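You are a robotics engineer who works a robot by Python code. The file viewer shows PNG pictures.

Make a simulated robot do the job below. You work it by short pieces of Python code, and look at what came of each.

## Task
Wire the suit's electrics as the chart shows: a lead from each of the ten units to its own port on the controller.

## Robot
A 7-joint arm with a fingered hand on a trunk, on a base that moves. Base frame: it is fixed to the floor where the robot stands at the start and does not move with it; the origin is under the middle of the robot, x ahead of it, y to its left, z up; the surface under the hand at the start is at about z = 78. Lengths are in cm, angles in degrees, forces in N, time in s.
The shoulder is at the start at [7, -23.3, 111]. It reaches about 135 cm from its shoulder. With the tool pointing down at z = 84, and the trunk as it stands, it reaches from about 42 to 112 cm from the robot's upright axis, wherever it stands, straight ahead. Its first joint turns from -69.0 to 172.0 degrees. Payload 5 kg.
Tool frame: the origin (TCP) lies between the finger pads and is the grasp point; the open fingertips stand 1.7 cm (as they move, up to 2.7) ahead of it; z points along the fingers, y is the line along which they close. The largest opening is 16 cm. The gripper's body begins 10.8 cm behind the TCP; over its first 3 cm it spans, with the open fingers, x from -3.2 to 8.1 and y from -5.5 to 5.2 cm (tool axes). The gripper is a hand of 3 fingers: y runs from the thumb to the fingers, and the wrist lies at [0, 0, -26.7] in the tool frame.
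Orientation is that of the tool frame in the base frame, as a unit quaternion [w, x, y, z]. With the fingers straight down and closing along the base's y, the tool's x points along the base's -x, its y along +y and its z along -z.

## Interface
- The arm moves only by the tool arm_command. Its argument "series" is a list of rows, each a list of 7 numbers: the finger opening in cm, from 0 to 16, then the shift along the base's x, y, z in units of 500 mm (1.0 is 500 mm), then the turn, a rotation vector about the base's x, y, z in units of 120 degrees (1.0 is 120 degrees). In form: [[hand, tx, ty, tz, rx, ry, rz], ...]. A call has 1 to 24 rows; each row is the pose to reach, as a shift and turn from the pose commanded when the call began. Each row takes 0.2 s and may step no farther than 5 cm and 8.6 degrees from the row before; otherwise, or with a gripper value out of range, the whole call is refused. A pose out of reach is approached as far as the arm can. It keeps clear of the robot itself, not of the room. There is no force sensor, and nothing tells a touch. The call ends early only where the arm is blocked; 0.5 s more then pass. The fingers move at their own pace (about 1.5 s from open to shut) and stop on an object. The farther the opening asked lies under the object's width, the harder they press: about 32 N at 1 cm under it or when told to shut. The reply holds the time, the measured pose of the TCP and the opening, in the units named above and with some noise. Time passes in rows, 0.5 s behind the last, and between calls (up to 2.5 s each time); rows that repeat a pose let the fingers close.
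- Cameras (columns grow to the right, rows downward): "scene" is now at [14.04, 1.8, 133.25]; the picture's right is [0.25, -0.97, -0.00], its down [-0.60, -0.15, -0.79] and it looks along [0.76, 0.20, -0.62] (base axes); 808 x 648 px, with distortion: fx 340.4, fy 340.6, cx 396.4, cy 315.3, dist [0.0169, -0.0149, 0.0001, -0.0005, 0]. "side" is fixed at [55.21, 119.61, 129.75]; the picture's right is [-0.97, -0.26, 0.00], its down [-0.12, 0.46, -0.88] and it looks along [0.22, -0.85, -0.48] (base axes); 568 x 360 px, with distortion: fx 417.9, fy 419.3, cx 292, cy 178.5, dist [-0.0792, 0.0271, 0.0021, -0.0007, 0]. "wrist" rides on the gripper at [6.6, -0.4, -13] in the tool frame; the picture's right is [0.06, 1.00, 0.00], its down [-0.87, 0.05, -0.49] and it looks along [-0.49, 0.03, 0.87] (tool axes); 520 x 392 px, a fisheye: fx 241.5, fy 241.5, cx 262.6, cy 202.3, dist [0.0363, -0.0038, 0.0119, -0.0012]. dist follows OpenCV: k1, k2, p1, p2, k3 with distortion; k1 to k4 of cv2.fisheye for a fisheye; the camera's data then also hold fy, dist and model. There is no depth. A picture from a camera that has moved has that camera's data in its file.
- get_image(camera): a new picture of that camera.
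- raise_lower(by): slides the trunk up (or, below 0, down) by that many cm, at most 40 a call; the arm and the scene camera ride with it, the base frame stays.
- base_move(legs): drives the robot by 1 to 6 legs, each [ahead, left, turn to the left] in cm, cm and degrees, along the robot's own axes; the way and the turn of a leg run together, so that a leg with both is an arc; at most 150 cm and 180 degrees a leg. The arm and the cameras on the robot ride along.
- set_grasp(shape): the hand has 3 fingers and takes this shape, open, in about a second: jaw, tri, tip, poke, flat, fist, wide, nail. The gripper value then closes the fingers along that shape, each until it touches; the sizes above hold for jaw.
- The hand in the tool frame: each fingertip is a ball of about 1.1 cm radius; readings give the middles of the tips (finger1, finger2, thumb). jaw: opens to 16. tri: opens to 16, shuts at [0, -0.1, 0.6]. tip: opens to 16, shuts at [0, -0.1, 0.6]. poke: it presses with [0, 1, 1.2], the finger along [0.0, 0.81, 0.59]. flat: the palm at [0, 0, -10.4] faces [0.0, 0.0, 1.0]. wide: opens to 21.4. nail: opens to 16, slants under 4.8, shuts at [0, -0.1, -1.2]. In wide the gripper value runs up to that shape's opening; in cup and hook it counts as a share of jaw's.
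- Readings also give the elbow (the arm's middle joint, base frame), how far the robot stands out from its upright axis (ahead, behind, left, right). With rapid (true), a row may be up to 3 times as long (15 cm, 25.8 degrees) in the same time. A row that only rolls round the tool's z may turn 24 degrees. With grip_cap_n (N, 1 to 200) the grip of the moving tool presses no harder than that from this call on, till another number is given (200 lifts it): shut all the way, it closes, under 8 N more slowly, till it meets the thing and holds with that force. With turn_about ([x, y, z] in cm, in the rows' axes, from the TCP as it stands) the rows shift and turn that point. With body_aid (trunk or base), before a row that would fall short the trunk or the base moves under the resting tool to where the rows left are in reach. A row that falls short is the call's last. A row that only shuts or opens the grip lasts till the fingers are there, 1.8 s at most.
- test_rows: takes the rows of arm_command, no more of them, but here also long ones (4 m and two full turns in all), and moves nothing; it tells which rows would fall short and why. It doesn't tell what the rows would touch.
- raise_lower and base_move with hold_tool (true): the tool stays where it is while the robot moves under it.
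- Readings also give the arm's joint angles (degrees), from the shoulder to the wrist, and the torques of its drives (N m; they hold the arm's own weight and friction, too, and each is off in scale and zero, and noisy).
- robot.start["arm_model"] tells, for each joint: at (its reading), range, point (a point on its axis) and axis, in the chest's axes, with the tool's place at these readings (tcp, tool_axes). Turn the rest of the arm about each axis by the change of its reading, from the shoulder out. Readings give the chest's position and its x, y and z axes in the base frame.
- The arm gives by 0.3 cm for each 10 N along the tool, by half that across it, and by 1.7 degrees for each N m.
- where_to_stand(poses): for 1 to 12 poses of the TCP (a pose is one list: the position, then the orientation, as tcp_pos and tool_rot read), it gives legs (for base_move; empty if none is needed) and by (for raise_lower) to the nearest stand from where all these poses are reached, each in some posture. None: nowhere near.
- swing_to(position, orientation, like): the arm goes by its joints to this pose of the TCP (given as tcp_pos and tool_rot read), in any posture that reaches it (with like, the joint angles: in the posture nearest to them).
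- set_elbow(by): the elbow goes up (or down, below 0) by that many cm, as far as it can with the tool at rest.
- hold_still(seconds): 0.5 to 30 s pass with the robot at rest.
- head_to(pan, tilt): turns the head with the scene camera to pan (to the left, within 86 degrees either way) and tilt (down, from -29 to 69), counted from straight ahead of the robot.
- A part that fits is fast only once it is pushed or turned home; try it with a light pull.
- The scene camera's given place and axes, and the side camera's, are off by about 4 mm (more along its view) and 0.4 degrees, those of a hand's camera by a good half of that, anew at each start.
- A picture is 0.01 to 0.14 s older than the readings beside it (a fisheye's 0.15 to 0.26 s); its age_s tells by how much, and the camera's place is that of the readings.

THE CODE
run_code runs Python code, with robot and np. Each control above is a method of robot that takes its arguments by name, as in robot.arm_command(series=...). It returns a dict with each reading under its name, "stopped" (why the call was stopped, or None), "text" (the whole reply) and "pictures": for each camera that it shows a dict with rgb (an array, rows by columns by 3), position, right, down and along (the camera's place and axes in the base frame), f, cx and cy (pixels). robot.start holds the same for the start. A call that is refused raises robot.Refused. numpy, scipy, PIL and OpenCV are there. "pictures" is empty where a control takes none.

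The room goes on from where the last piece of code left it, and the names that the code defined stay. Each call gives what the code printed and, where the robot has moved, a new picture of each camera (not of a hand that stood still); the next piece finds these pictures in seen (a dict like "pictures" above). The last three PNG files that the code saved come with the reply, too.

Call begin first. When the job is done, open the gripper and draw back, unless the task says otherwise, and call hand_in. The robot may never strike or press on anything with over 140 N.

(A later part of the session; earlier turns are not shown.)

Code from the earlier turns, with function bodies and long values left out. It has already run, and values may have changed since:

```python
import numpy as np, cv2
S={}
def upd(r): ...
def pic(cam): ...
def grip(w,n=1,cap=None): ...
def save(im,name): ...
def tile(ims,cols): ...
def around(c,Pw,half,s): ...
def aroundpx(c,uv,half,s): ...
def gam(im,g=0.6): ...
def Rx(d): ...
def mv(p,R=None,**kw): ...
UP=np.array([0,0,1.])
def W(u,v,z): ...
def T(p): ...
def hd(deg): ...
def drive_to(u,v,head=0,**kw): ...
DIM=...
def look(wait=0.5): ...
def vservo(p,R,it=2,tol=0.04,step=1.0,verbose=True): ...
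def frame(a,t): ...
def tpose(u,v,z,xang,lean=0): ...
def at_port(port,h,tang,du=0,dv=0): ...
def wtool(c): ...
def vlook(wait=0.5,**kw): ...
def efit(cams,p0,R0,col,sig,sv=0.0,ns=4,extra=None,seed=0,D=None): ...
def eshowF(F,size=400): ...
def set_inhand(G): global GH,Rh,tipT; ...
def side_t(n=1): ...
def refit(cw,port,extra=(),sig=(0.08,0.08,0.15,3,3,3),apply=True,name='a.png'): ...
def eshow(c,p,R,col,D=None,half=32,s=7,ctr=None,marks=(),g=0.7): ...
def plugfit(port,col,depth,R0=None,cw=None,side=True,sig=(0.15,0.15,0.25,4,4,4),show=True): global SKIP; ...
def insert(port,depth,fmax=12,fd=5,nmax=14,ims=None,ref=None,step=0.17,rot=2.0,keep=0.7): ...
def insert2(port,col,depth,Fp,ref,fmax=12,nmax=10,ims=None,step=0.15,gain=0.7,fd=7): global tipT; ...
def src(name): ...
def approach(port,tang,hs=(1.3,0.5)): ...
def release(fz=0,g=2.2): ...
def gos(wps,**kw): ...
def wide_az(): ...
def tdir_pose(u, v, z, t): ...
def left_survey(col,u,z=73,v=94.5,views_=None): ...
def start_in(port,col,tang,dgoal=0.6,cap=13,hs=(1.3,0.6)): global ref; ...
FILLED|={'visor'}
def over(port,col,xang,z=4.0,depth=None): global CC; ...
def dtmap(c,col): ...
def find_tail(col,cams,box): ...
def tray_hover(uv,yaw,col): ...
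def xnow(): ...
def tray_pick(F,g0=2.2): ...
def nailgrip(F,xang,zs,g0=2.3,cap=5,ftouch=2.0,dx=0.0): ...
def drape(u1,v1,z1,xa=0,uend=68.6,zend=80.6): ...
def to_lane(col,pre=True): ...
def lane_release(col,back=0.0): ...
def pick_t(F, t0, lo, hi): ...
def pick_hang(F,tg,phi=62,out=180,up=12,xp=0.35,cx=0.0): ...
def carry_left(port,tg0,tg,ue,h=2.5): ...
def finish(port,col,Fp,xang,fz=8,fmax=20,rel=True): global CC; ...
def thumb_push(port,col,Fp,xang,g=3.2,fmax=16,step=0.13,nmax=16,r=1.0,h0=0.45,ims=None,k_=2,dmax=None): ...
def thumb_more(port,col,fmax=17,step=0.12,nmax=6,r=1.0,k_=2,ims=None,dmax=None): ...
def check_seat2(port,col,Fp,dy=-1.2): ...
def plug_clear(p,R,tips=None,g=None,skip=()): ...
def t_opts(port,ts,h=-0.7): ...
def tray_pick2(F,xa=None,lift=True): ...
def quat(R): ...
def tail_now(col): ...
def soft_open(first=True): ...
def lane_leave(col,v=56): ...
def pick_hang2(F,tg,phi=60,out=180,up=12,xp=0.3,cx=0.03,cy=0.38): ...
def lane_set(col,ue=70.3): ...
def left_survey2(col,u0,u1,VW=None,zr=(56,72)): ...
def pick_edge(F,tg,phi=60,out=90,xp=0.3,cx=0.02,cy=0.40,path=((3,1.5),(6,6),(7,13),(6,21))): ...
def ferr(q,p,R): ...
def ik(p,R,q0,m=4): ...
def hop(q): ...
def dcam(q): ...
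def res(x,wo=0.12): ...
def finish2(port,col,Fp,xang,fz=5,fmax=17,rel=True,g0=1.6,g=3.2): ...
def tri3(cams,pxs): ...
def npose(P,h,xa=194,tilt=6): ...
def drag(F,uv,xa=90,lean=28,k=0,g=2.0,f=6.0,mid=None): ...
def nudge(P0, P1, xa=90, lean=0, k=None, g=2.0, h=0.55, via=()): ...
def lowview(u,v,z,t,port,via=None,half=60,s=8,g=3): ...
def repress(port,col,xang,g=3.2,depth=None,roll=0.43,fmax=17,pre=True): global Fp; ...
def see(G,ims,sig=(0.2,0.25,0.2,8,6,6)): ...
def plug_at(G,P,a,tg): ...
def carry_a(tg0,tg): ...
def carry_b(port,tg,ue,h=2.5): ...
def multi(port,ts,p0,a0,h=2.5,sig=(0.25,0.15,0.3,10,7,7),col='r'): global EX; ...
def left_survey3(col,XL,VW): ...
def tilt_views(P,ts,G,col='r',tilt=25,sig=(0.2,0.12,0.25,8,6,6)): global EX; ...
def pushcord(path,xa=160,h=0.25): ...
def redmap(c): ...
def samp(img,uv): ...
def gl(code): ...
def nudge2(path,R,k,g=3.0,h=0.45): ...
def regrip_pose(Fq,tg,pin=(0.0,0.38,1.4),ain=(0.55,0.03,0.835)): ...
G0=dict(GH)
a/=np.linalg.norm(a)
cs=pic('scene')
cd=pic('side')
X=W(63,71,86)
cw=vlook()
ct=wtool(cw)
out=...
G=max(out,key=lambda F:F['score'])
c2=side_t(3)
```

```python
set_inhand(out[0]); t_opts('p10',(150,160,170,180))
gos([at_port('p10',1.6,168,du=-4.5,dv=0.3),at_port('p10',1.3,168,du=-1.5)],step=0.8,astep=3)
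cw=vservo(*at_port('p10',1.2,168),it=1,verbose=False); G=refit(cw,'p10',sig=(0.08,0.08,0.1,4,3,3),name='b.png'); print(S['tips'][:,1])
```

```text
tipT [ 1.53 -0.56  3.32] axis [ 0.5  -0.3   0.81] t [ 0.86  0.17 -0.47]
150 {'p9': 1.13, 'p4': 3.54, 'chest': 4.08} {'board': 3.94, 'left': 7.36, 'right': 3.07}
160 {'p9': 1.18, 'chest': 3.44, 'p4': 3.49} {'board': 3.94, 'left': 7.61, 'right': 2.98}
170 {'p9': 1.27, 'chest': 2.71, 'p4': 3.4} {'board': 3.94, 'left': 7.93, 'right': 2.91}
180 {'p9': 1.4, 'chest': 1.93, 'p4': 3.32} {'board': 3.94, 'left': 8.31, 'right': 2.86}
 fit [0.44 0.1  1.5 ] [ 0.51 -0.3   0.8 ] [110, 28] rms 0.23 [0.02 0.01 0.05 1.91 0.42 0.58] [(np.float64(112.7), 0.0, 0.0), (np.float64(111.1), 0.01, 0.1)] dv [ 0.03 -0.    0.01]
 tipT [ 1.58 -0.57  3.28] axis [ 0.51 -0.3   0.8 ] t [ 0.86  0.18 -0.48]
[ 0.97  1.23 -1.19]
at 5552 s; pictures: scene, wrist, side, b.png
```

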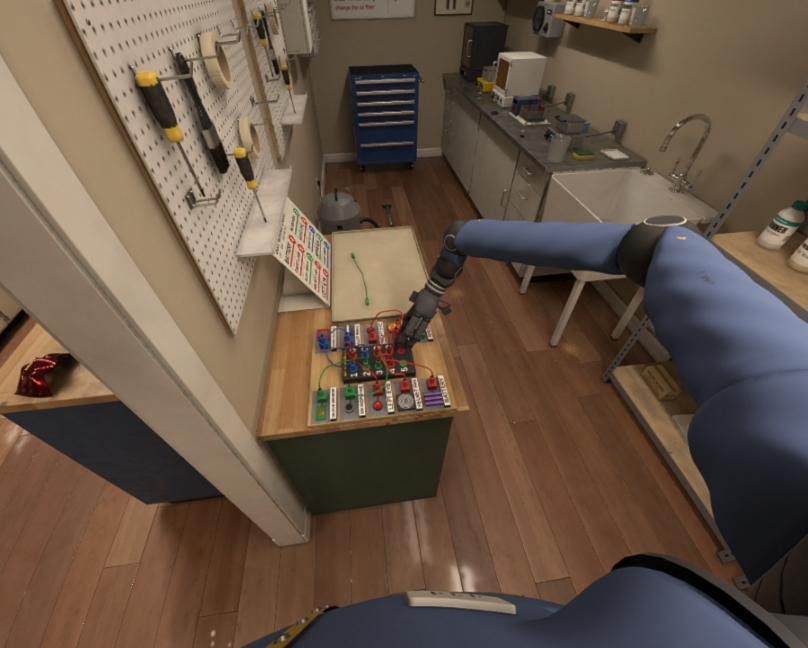

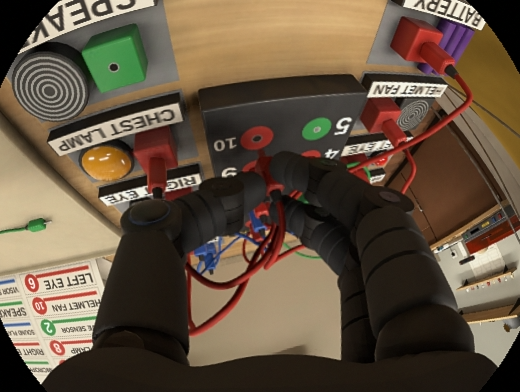

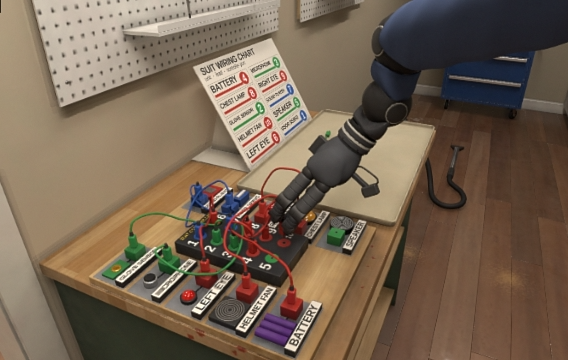

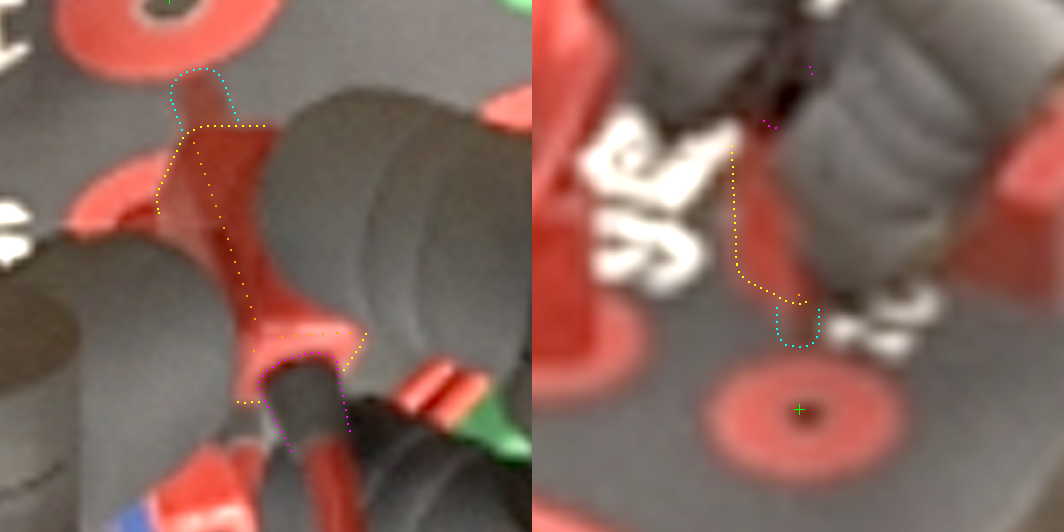

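```python
cw=approach('p10',168,hs=(0.55,)); ims=[]
log=insert('p10',0.45,fmax=6.5,fd=3.5,nmax=5,ims=ims,step=0.15,rot=0); ref=S['ref']
Fp=plugfit('p10','r',max(log[-1][0],0),R0=S['vR']@GH['R'],cw=S['cw']); ims+=eshowF(Fp,288)
save(tile(ims,5),'a.png')
```

```text
fit [0.43 0.11 1.48] [ 0.49 -0.3   0.81] [115, 29] rms 0.22 [0.02 0.01 0.05 1.74 0.38 0.54] [(np.float64(121.0), 0.0, 0.0), (np.float64(120.7), 0.0, 0.1)] dv [ 0.02 -0.    0.  ]
 tipT [ 1.53 -0.56  3.28] axis [ 0.49 -0.3   0.81] t [ 0.87  0.17 -0.46]
  vservo [ 0.02 -0.04  0.05] [-0.14  0.26 -0.39] 24
  vservo [ 0.01 -0.01  0.  ] [-0.17  0.29 -0.4 ] 24
  d -0.07 F 0.4 [ 0.01 -0.03] [ 1.09  1.23 -1.19]
  d 0.07 F 2.7 [ 0.03 -0.  ] [ 1.09  1.23 -1.19]
  d 0.13 F 3.0 [-0.04 -0.02] [ 1.09  1.23 -1.19]
  d 0.25 F 4.5 [-0.03  0.03] [ 1.09  1.23 -1.19]
  d 0.43 F 5.0 [-0.06  0.02] [ 1.09  1.26 -1.14]
  depth 0.35 axis [ 0.   -0.02 -1.  ] n [ 0.3   0.95 -0.01] [95, 18] sdz 0.03
at 5563 s; pictures: scene, wrist, side, b.png, a.png
```

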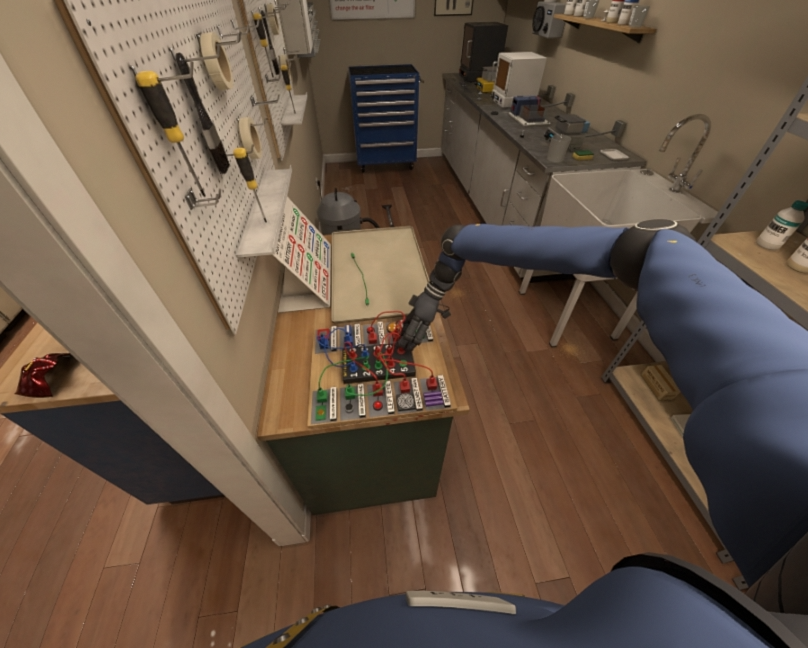

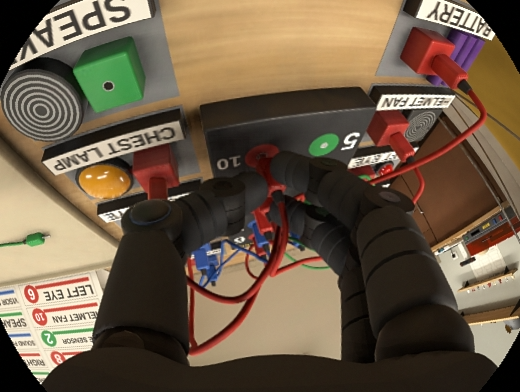

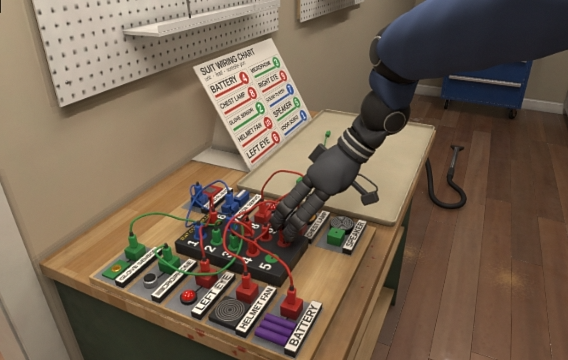

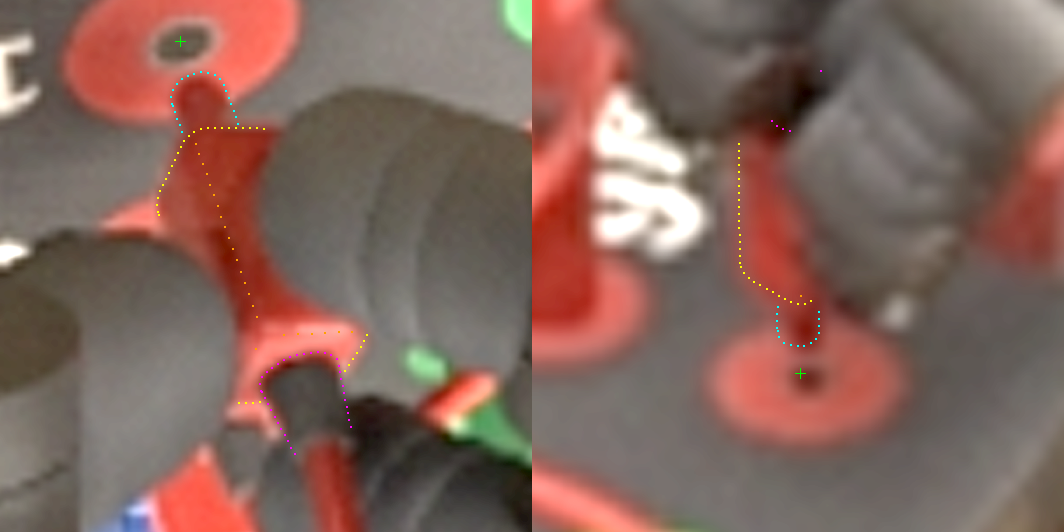

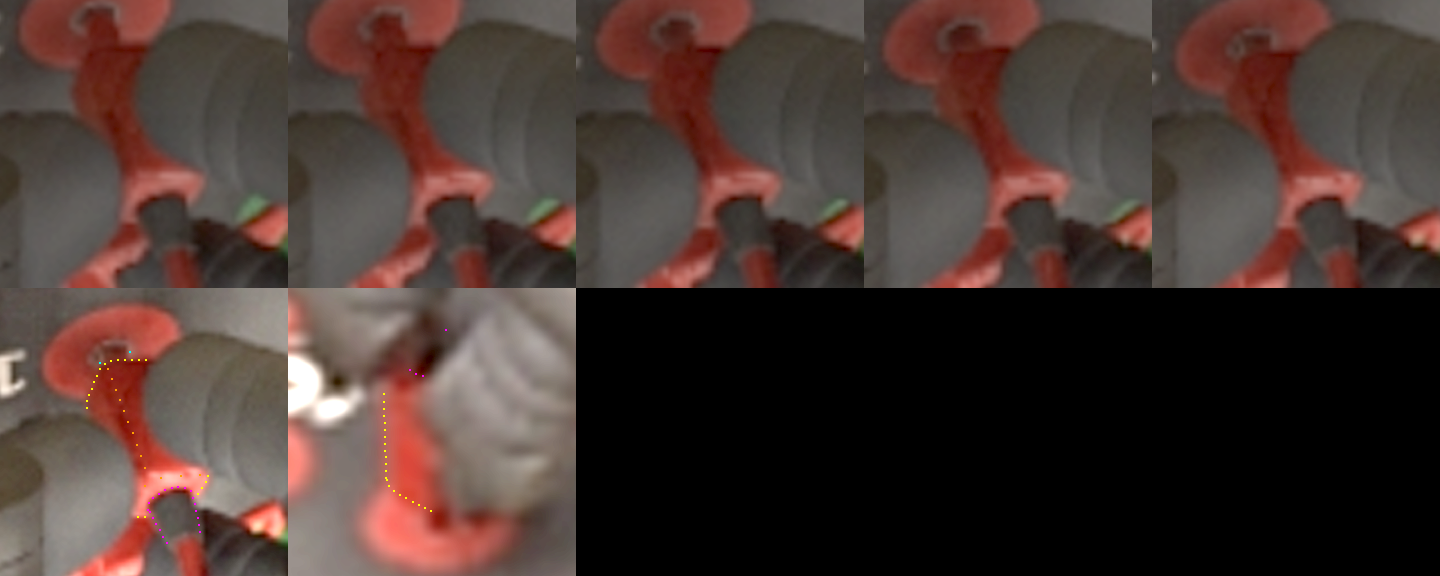

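```python
ims=[]; grip(0,2,cap=8)
Fp,log=insert2('p10','r',0.72,Fp,ref,fmax=12,nmax=6,ims=ims,step=0.16,fd=7); save(tile(ims,5),'a.png')
```

```text
depth 0.36 axis [-0.01 -0.02 -1.  ] n [ 0.15  0.99 -0.02] [105, 17] sdz 0.03
     F 5.5 tool z 3.12 [ 1.09  1.28 -1.14]
  depth 0.43 axis [-0.   -0.01 -1.  ] n [ 0.16  0.99 -0.01] [84, 17] sdz 0.03
     F 8.7 tool z 3.04 [ 1.09  1.28 -0.98]
  depth 0.66 axis [-0.01  0.01 -1.  ] n [0.22 0.98 0.  ] [79, 18] sdz 0.03
     F 6.1 tool z 2.79 [ 1.09  1.28 -0.98]
  depth 0.70 axis [-0.   -0.01 -1.  ] n [ 0.25  0.97 -0.01] [82, 19] sdz 0.03
     F 6.7 tool z 2.74 [ 1.09  1.28 -0.98]
  depth 0.87 axis [-0.   -0.01 -1.  ] n [ 0.25  0.97 -0.01] [81, 22] sdz 0.03
     F 9.0 tool z 2.57 [ 1.09  1.28 -0.98]
at 5572 s; pictures: scene, wrist, side, a.png
```

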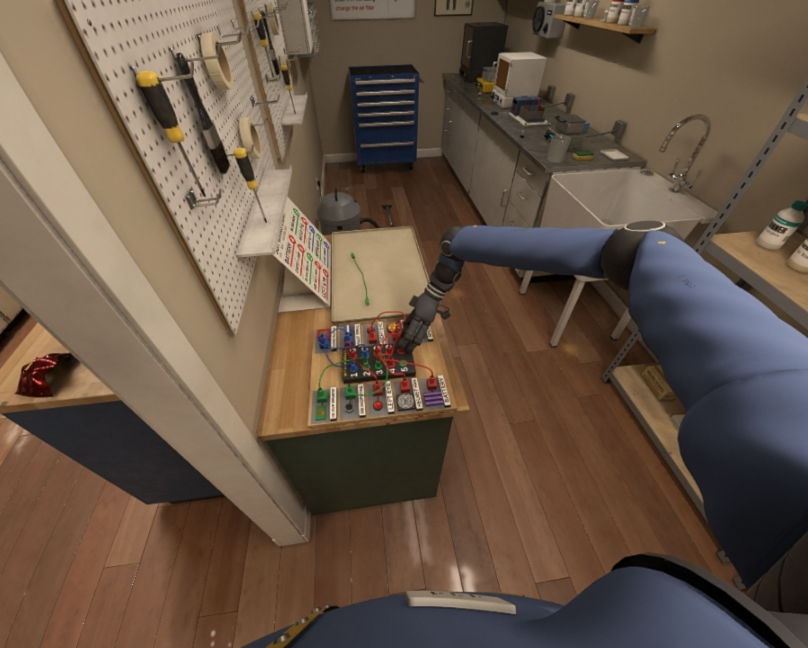

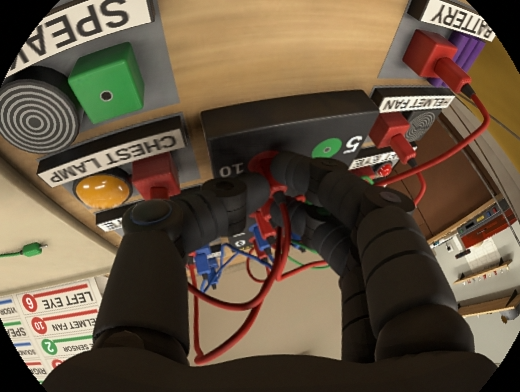

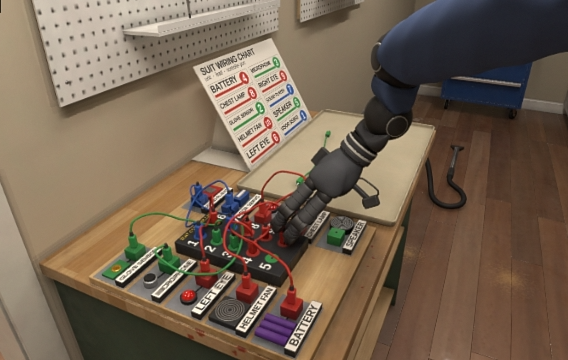

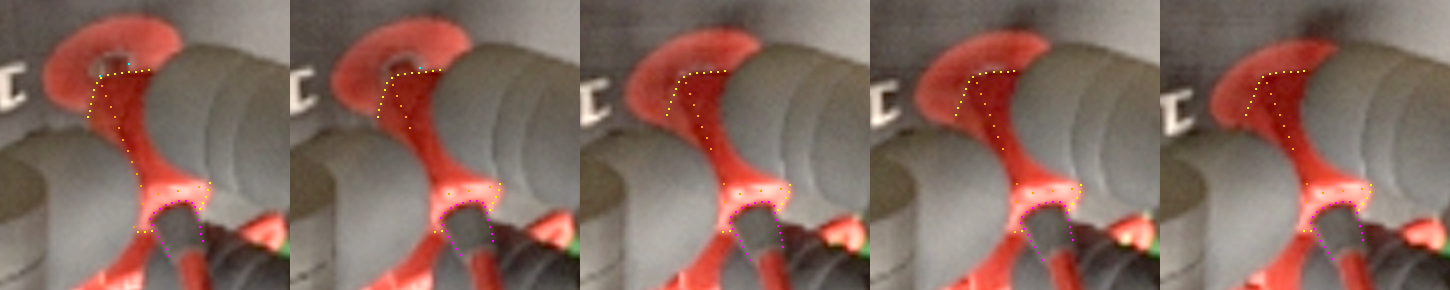

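```python
ims=[]
Fp,log=insert2('p10','r',1.0,Fp,ref,fmax=12,nmax=2,ims=ims,step=0.13,fd=20)
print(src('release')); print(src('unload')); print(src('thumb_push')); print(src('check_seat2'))
release(log[-1][1],g=1.6); cw=vlook(); ims.append(gam(aroundpx(cw,(271,178),32,4.5),0.6))
mv(S['cp']-S['cR'][:,2]*1.5+UP*0.3,step=0.6); cw=vlook(); ims.append(gam(aroundpx(cw,(271,178),32,4.5),0.6))
Fq=plugfit('p10','r',Fp['depth'],R0=Fp['R'],cw=cw); ims+=eshowF(Fq,288); save(tile(ims,6),'a.png')
```

```text
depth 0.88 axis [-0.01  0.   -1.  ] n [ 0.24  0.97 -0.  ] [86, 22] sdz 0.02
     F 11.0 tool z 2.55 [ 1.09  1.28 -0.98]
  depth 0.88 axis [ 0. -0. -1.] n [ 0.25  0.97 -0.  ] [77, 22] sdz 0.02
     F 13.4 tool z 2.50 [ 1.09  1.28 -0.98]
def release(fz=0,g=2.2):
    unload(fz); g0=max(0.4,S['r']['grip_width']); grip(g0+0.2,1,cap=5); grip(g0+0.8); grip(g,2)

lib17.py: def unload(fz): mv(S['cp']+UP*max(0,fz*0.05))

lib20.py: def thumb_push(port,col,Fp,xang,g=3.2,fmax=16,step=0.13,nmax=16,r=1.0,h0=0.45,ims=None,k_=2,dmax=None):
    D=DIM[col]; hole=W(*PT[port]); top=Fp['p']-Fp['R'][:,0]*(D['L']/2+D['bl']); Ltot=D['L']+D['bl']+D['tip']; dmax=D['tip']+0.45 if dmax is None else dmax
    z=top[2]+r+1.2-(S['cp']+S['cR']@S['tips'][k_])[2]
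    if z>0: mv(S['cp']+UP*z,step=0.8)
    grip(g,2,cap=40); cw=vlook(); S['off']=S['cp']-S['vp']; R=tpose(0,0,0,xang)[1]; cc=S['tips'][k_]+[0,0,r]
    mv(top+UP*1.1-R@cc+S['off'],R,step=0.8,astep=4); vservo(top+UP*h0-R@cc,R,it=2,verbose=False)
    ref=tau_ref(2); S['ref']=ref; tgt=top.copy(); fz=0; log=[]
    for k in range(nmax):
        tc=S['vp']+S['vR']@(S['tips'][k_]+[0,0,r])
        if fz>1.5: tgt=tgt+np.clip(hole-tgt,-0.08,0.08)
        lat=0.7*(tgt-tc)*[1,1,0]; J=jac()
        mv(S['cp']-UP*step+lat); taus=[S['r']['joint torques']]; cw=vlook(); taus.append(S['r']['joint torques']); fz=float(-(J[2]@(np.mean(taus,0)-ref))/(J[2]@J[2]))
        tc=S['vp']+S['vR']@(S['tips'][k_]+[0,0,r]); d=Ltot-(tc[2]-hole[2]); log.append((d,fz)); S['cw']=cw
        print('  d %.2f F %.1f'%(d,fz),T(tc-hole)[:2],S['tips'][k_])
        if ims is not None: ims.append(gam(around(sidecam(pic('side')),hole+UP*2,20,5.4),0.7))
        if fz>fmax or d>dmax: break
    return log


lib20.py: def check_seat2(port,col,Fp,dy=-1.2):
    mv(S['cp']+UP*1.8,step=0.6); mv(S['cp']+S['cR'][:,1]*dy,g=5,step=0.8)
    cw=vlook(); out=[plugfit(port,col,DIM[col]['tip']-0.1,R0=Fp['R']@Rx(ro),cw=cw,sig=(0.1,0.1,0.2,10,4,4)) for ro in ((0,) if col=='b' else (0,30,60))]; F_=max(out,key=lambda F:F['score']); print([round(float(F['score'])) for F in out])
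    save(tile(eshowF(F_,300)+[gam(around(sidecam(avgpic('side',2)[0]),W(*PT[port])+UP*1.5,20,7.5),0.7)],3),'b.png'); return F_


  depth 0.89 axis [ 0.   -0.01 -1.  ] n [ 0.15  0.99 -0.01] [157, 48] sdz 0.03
at 5578 s; pictures: scene, wrist, side, a.png
```

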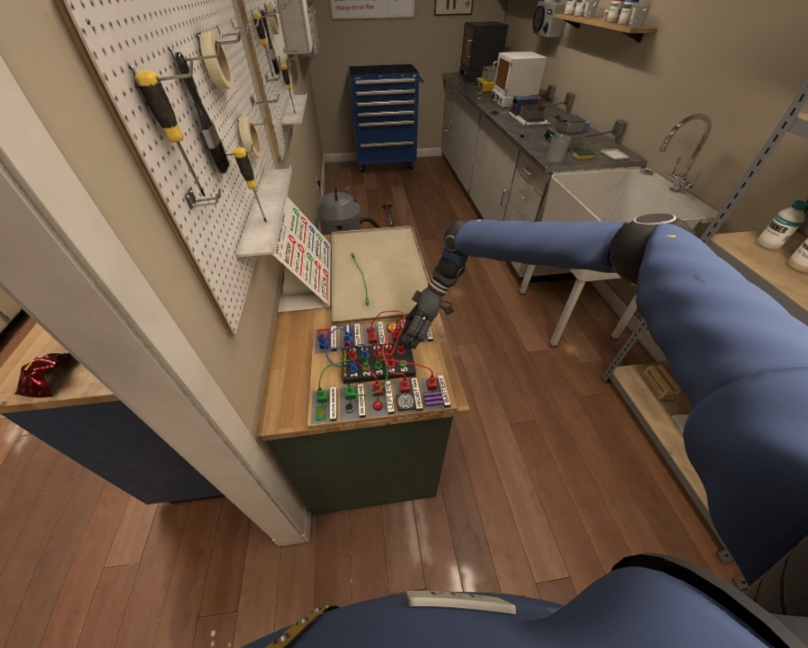

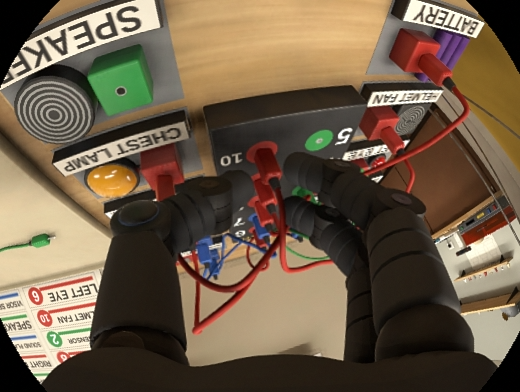

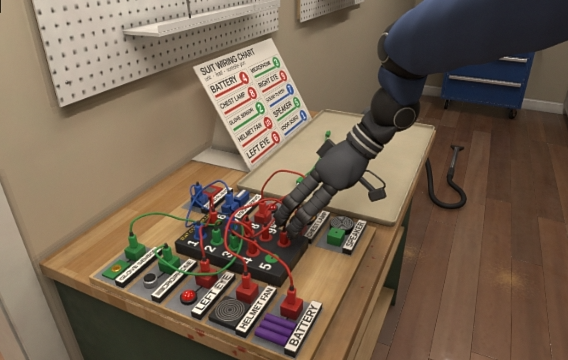

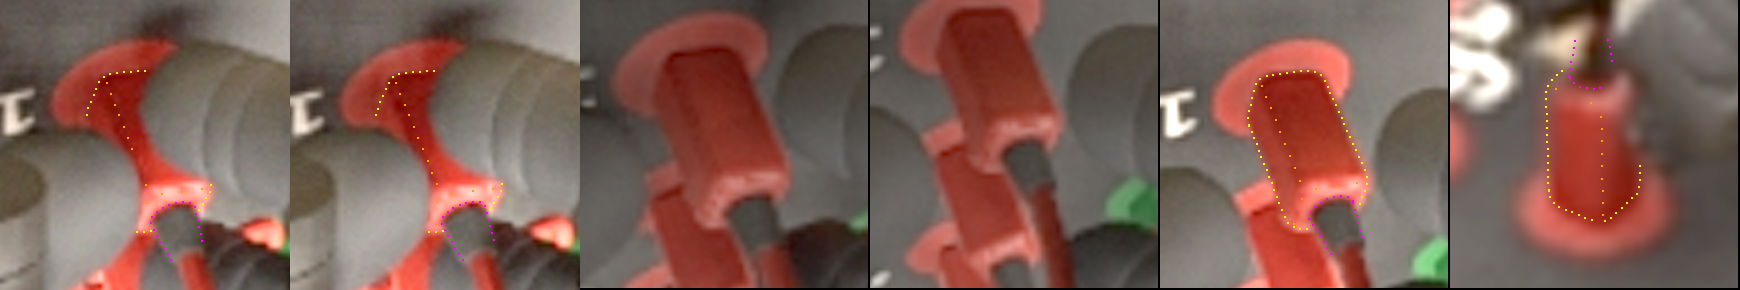

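```python
FILLED.add('p10')
mv(S['cp']-S['cR'][:,2]*4+hd(180)*2,step=0.8); mv(S['cp']-S['cR'][:,2]*5+hd(180)*3,step=1.2)
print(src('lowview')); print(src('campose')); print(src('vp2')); print(T(S['cp']))
```

```text
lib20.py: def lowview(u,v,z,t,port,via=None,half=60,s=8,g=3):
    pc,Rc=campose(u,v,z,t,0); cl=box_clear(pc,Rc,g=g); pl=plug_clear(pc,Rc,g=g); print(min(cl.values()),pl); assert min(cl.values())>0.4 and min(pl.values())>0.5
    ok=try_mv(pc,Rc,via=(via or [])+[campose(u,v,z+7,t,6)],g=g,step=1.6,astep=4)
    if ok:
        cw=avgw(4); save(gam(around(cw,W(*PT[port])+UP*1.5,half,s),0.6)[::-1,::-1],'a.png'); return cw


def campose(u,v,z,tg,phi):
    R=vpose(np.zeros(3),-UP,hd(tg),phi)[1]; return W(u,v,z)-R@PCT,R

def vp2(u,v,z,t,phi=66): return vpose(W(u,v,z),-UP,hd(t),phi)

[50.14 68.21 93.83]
at 5582 s; pictures: scene, wrist, side
```

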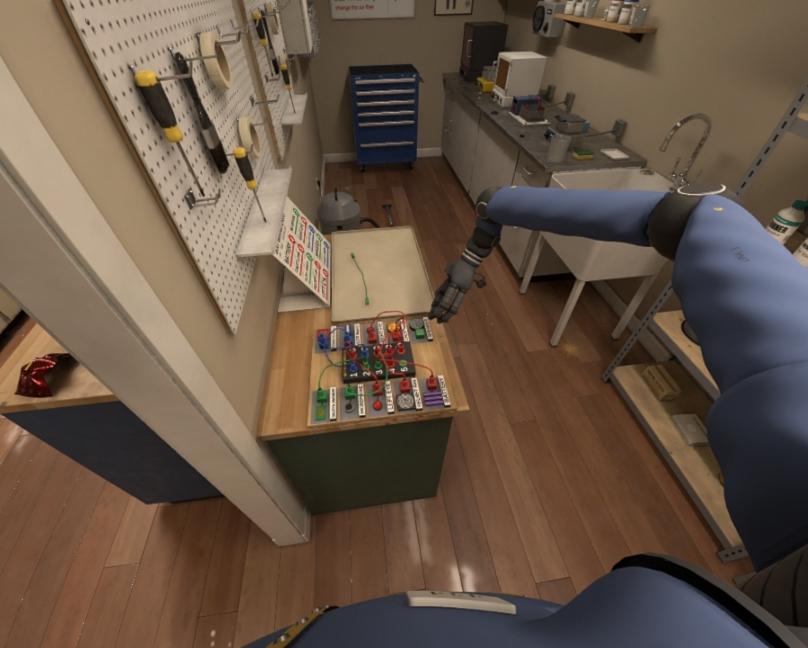

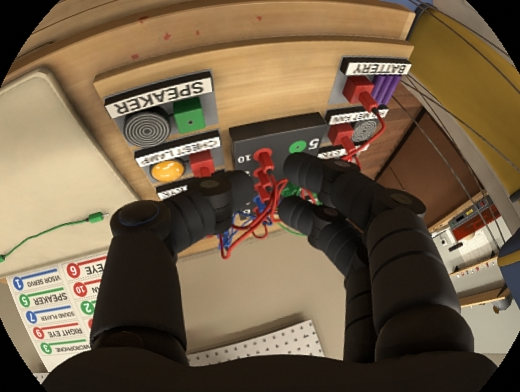

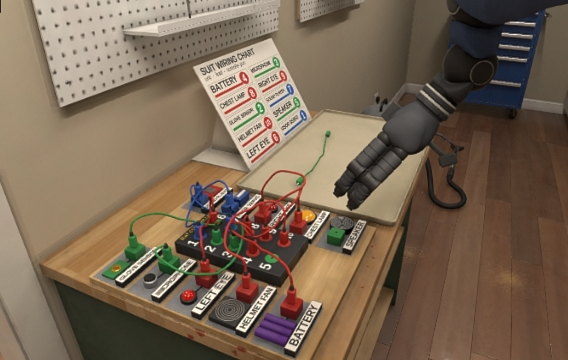

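```python
gos([(S['cp']+UP*9,S['cR']),tpose(62,72,107,140)],g=6,step=2.5,astep=5)
drive_to(70,137,-90,hold_tool=True); S['off']=np.zeros(3)
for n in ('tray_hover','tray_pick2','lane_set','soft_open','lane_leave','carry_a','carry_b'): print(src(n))
```

```text
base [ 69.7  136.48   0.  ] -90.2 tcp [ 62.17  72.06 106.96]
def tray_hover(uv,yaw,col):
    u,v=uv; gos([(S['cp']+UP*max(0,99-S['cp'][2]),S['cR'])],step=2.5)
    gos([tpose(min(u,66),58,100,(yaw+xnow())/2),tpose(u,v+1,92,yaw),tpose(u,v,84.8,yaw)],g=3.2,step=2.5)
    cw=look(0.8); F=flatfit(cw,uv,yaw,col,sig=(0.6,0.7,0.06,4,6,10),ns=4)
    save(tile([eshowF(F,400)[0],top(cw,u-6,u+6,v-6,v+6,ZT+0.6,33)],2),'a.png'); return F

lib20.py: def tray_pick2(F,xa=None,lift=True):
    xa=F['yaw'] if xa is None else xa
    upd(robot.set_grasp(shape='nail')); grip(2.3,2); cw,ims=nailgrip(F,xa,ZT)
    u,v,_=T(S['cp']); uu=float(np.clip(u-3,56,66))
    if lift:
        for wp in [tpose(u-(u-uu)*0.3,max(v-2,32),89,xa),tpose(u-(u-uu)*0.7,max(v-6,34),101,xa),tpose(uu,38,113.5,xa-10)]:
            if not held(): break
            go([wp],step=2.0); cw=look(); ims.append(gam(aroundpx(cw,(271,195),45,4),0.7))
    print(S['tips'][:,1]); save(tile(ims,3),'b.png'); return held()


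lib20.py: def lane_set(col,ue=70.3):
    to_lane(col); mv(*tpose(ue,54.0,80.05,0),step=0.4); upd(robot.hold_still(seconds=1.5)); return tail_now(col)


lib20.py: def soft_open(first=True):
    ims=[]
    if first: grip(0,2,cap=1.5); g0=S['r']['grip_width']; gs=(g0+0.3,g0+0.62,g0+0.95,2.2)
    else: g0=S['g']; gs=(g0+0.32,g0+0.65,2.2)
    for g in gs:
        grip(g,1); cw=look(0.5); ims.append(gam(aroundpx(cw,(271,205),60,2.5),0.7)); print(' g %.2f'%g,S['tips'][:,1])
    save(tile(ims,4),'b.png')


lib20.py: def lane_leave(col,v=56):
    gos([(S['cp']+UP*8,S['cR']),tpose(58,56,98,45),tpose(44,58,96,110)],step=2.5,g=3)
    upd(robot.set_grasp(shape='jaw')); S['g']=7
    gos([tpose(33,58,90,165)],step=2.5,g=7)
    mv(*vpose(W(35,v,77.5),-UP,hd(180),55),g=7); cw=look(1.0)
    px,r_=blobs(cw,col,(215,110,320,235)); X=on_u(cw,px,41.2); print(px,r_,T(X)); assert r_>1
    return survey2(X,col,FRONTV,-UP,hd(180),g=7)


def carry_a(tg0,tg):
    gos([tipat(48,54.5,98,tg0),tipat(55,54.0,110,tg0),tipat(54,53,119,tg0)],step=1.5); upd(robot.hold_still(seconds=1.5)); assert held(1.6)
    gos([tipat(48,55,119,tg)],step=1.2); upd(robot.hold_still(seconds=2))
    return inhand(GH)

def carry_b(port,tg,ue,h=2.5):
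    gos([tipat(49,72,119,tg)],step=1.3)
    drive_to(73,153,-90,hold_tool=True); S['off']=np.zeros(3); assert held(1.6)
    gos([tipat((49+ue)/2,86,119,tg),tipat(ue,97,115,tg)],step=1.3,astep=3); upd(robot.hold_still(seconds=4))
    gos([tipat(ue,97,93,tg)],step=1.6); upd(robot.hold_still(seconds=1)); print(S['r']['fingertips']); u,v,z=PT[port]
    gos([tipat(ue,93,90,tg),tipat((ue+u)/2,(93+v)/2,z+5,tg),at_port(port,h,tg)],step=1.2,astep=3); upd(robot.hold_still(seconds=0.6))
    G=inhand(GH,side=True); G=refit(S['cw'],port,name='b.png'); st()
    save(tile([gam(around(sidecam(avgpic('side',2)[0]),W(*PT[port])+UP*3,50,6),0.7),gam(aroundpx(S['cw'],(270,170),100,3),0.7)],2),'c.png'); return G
at 5591 s; pictures: scene, wrist, side
```

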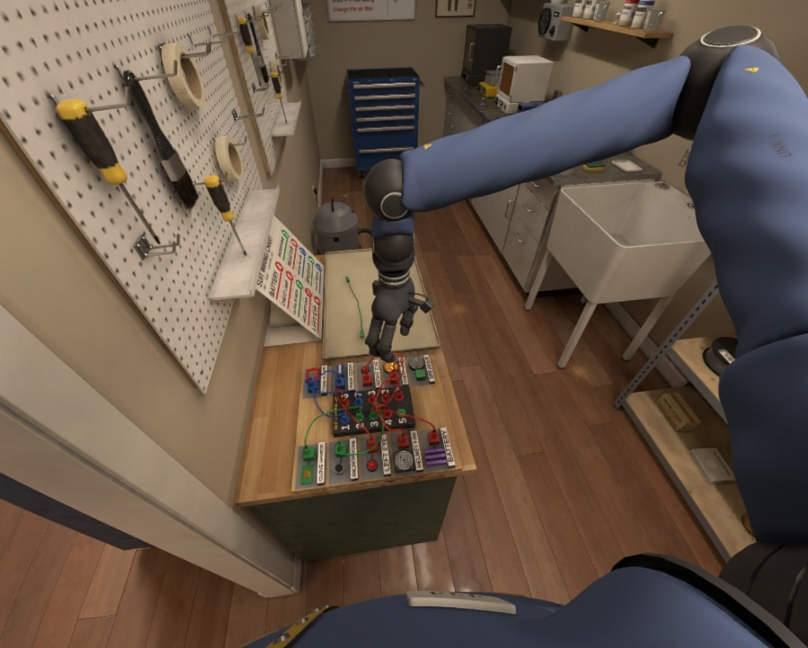

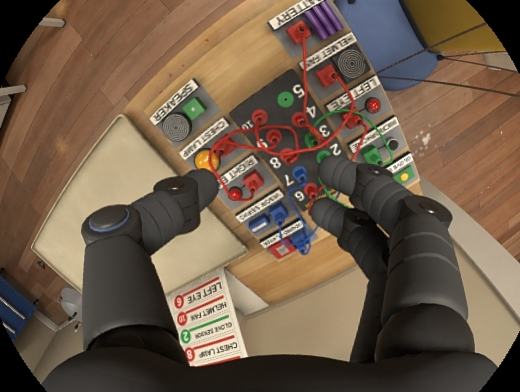

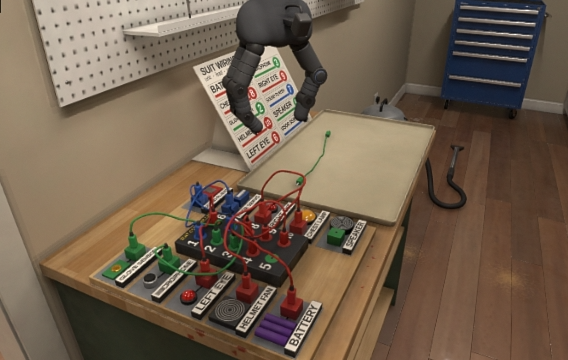

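```python
gos([tpose(65,56,105,115)],g=3.2,step=2.5)
F=tray_hover((70.1,43.8),90,'g')
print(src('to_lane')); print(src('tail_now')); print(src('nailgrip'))
```

```text
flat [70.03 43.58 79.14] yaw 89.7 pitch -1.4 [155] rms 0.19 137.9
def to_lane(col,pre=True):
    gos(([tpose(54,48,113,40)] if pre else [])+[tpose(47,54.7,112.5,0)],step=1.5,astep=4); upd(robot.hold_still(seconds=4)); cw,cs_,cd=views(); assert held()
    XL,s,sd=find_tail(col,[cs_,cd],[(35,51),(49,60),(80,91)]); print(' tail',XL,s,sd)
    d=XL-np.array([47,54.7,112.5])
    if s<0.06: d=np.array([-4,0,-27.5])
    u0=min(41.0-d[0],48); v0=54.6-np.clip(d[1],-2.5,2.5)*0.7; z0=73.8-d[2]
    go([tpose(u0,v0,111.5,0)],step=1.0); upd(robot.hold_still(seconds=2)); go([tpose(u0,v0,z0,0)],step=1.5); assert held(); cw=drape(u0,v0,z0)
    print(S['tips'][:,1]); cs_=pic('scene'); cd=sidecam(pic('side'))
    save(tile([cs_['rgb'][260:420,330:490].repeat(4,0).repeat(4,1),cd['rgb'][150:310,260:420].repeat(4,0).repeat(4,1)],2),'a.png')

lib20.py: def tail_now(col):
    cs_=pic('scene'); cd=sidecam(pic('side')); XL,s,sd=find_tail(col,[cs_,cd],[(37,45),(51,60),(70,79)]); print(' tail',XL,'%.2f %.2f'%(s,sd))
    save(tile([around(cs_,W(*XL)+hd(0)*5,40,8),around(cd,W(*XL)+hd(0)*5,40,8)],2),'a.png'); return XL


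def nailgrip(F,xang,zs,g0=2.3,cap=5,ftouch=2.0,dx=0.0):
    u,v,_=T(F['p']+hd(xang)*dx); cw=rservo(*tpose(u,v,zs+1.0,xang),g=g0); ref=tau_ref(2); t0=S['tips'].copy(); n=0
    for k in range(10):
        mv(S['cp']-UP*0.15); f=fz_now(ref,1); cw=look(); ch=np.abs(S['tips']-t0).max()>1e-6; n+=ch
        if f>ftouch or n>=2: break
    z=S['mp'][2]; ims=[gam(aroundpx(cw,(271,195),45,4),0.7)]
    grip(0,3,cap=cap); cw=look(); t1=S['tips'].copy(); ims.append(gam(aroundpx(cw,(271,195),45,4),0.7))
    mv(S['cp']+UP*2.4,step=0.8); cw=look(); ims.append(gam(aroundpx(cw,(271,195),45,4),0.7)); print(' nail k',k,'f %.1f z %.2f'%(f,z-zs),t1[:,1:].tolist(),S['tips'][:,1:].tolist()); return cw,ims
at 5599 s; pictures: scene, wrist, side, a.png
```

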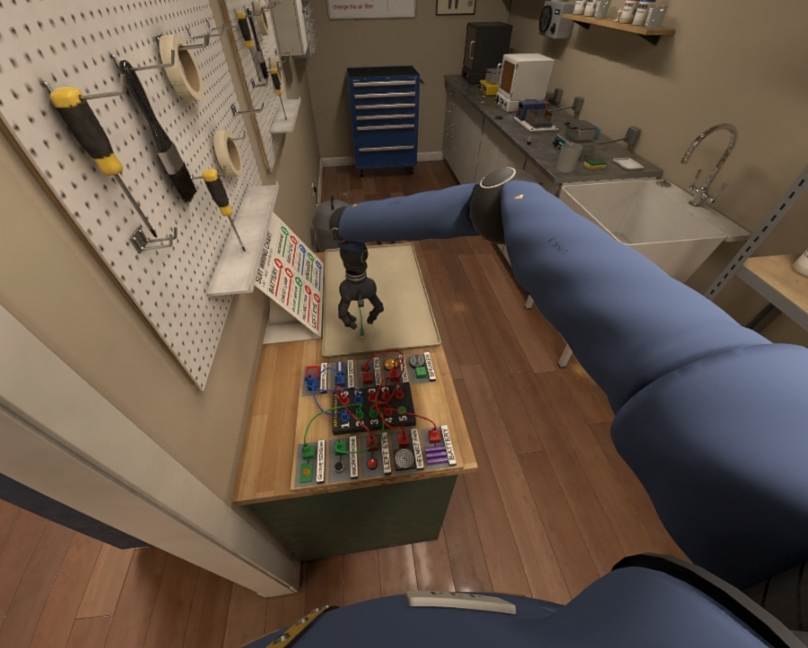

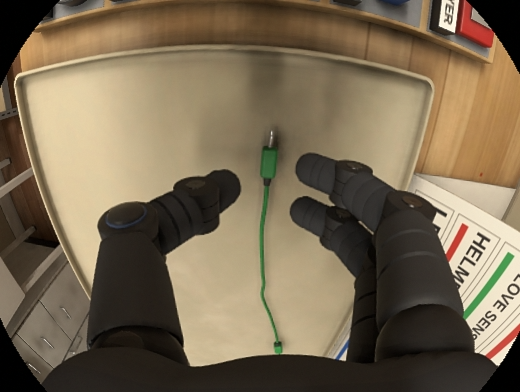

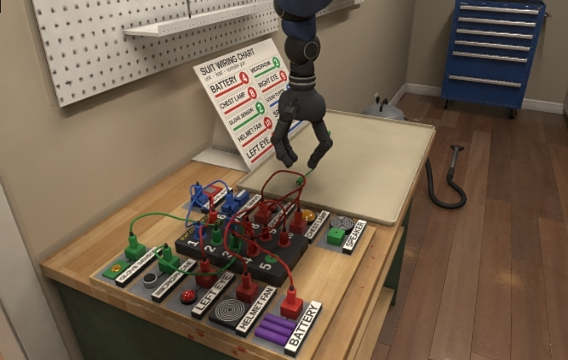

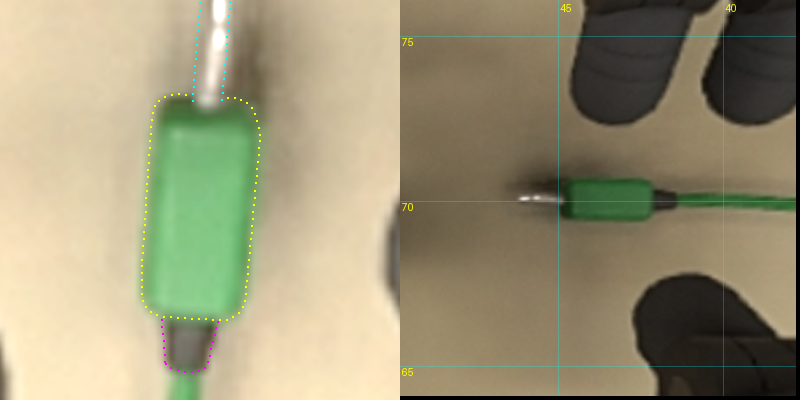

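```python
ok=tray_pick2(F); print(ok)
```

```text
nail k 8 f 3.1 z -0.28 [[1.5, -1.13], [1.49, -1.32], [-1.76, -1.41]] [[1.5, -1.13], [1.49, -1.32], [-1.76, -1.41]]
[ 1.5   1.49 -1.76]
True
at 5632 s; pictures: scene, wrist, side, b.png
```

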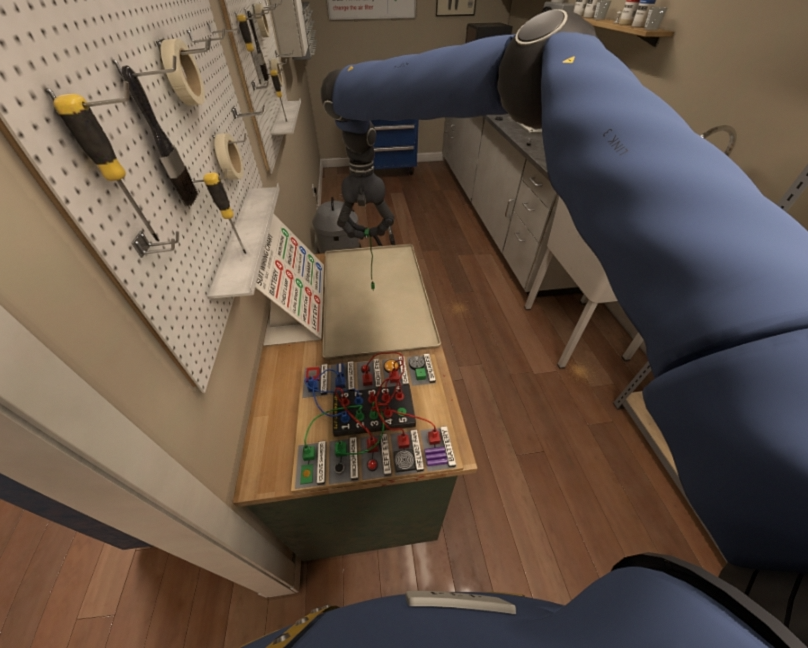

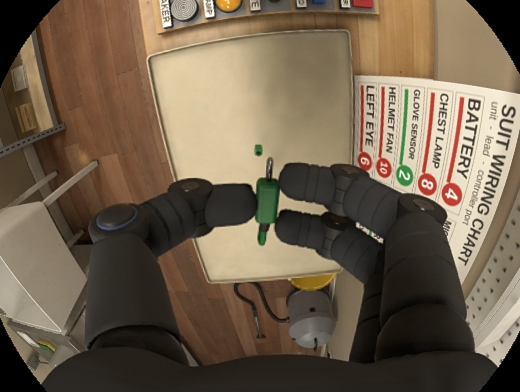

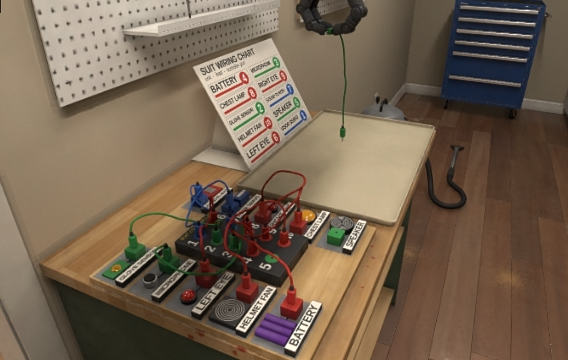

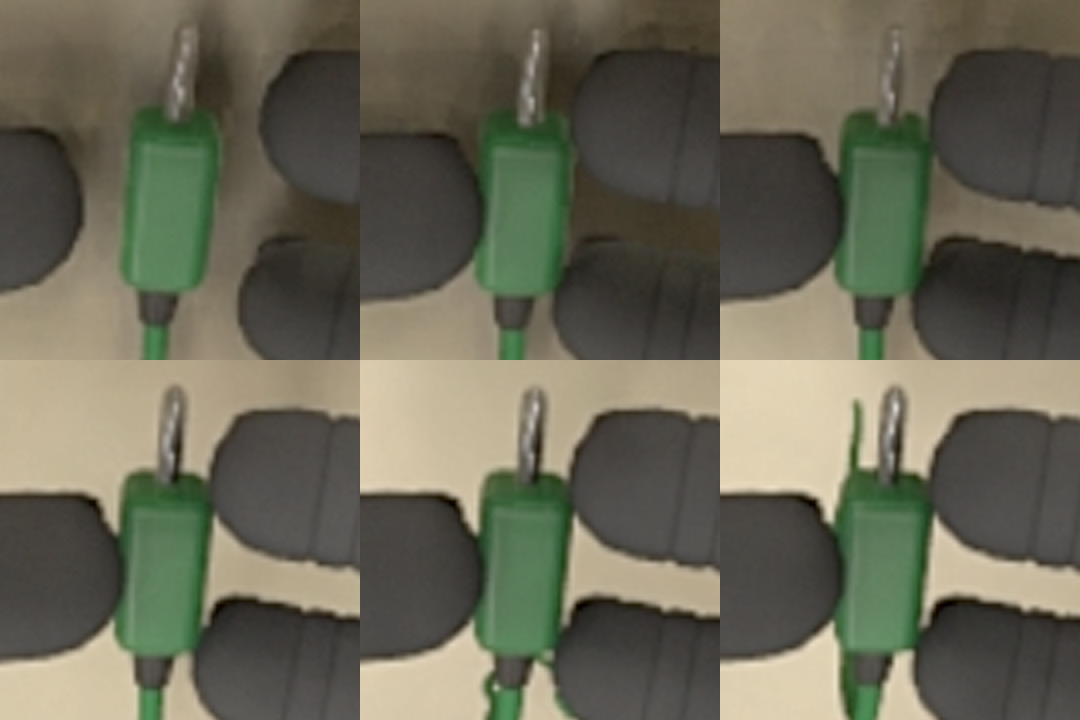

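```python
XL=lane_set('g',70.7); print(S['tips'][:,1])
```

```text
tail [39.89 52.82 84.05] 0.1573738544141321 0.3681344308587197
[ 1.34  1.37 -1.7 ]
 tail [40.61 57.75 77.36] 0.21 0.44
[ 1.34  1.37 -1.7 ]
at 5663 s; pictures: scene, wrist, side, a.png
```

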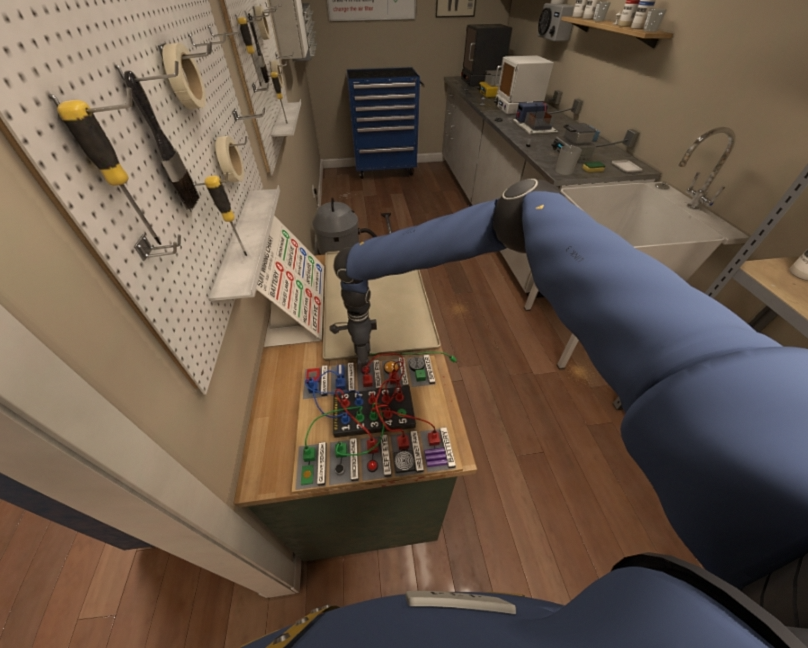

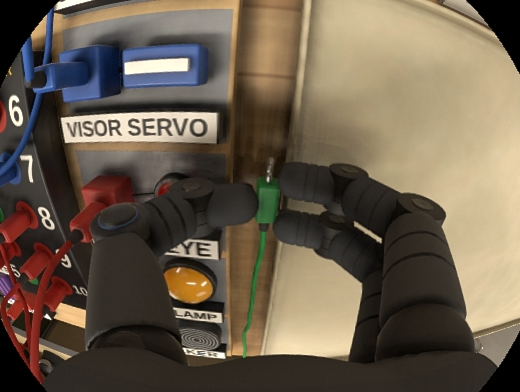

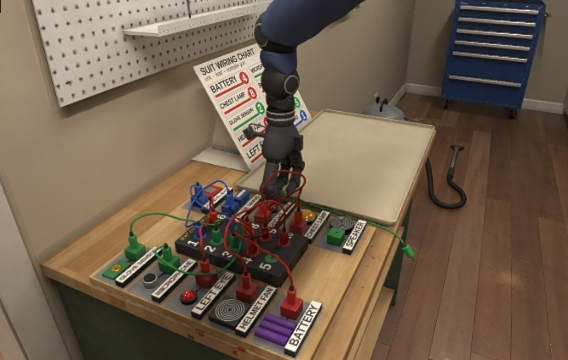

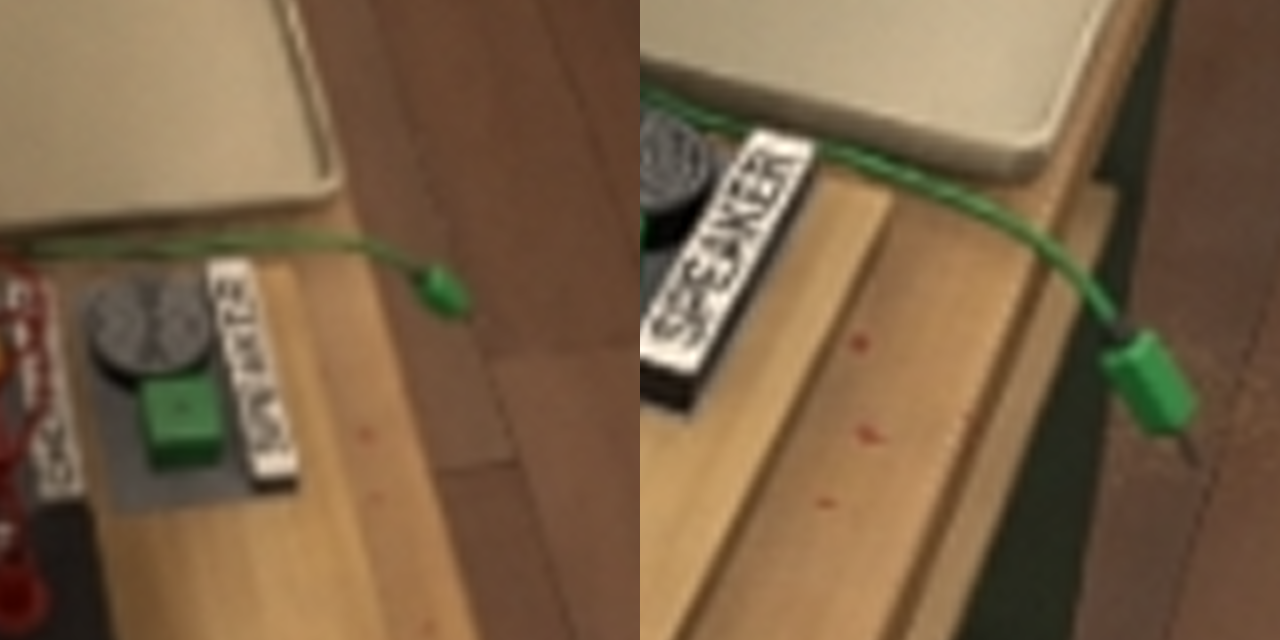

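```python
soft_open(); upd(robot.hold_still(seconds=1.5)); XL=tail_now('g')
```

```text
g 1.20 [ 1.7   1.63 -1.62]
 g 1.52 [ 1.8   1.77 -2.03]
 g 1.85 [ 2.03  2.   -2.16]
 g 2.20 [ 2.12  2.14 -2.31]
 tail [40.58 57.56 76.08] 0.17 0.37
at 5670 s; pictures: scene, wrist, side, b.png, a.png
```

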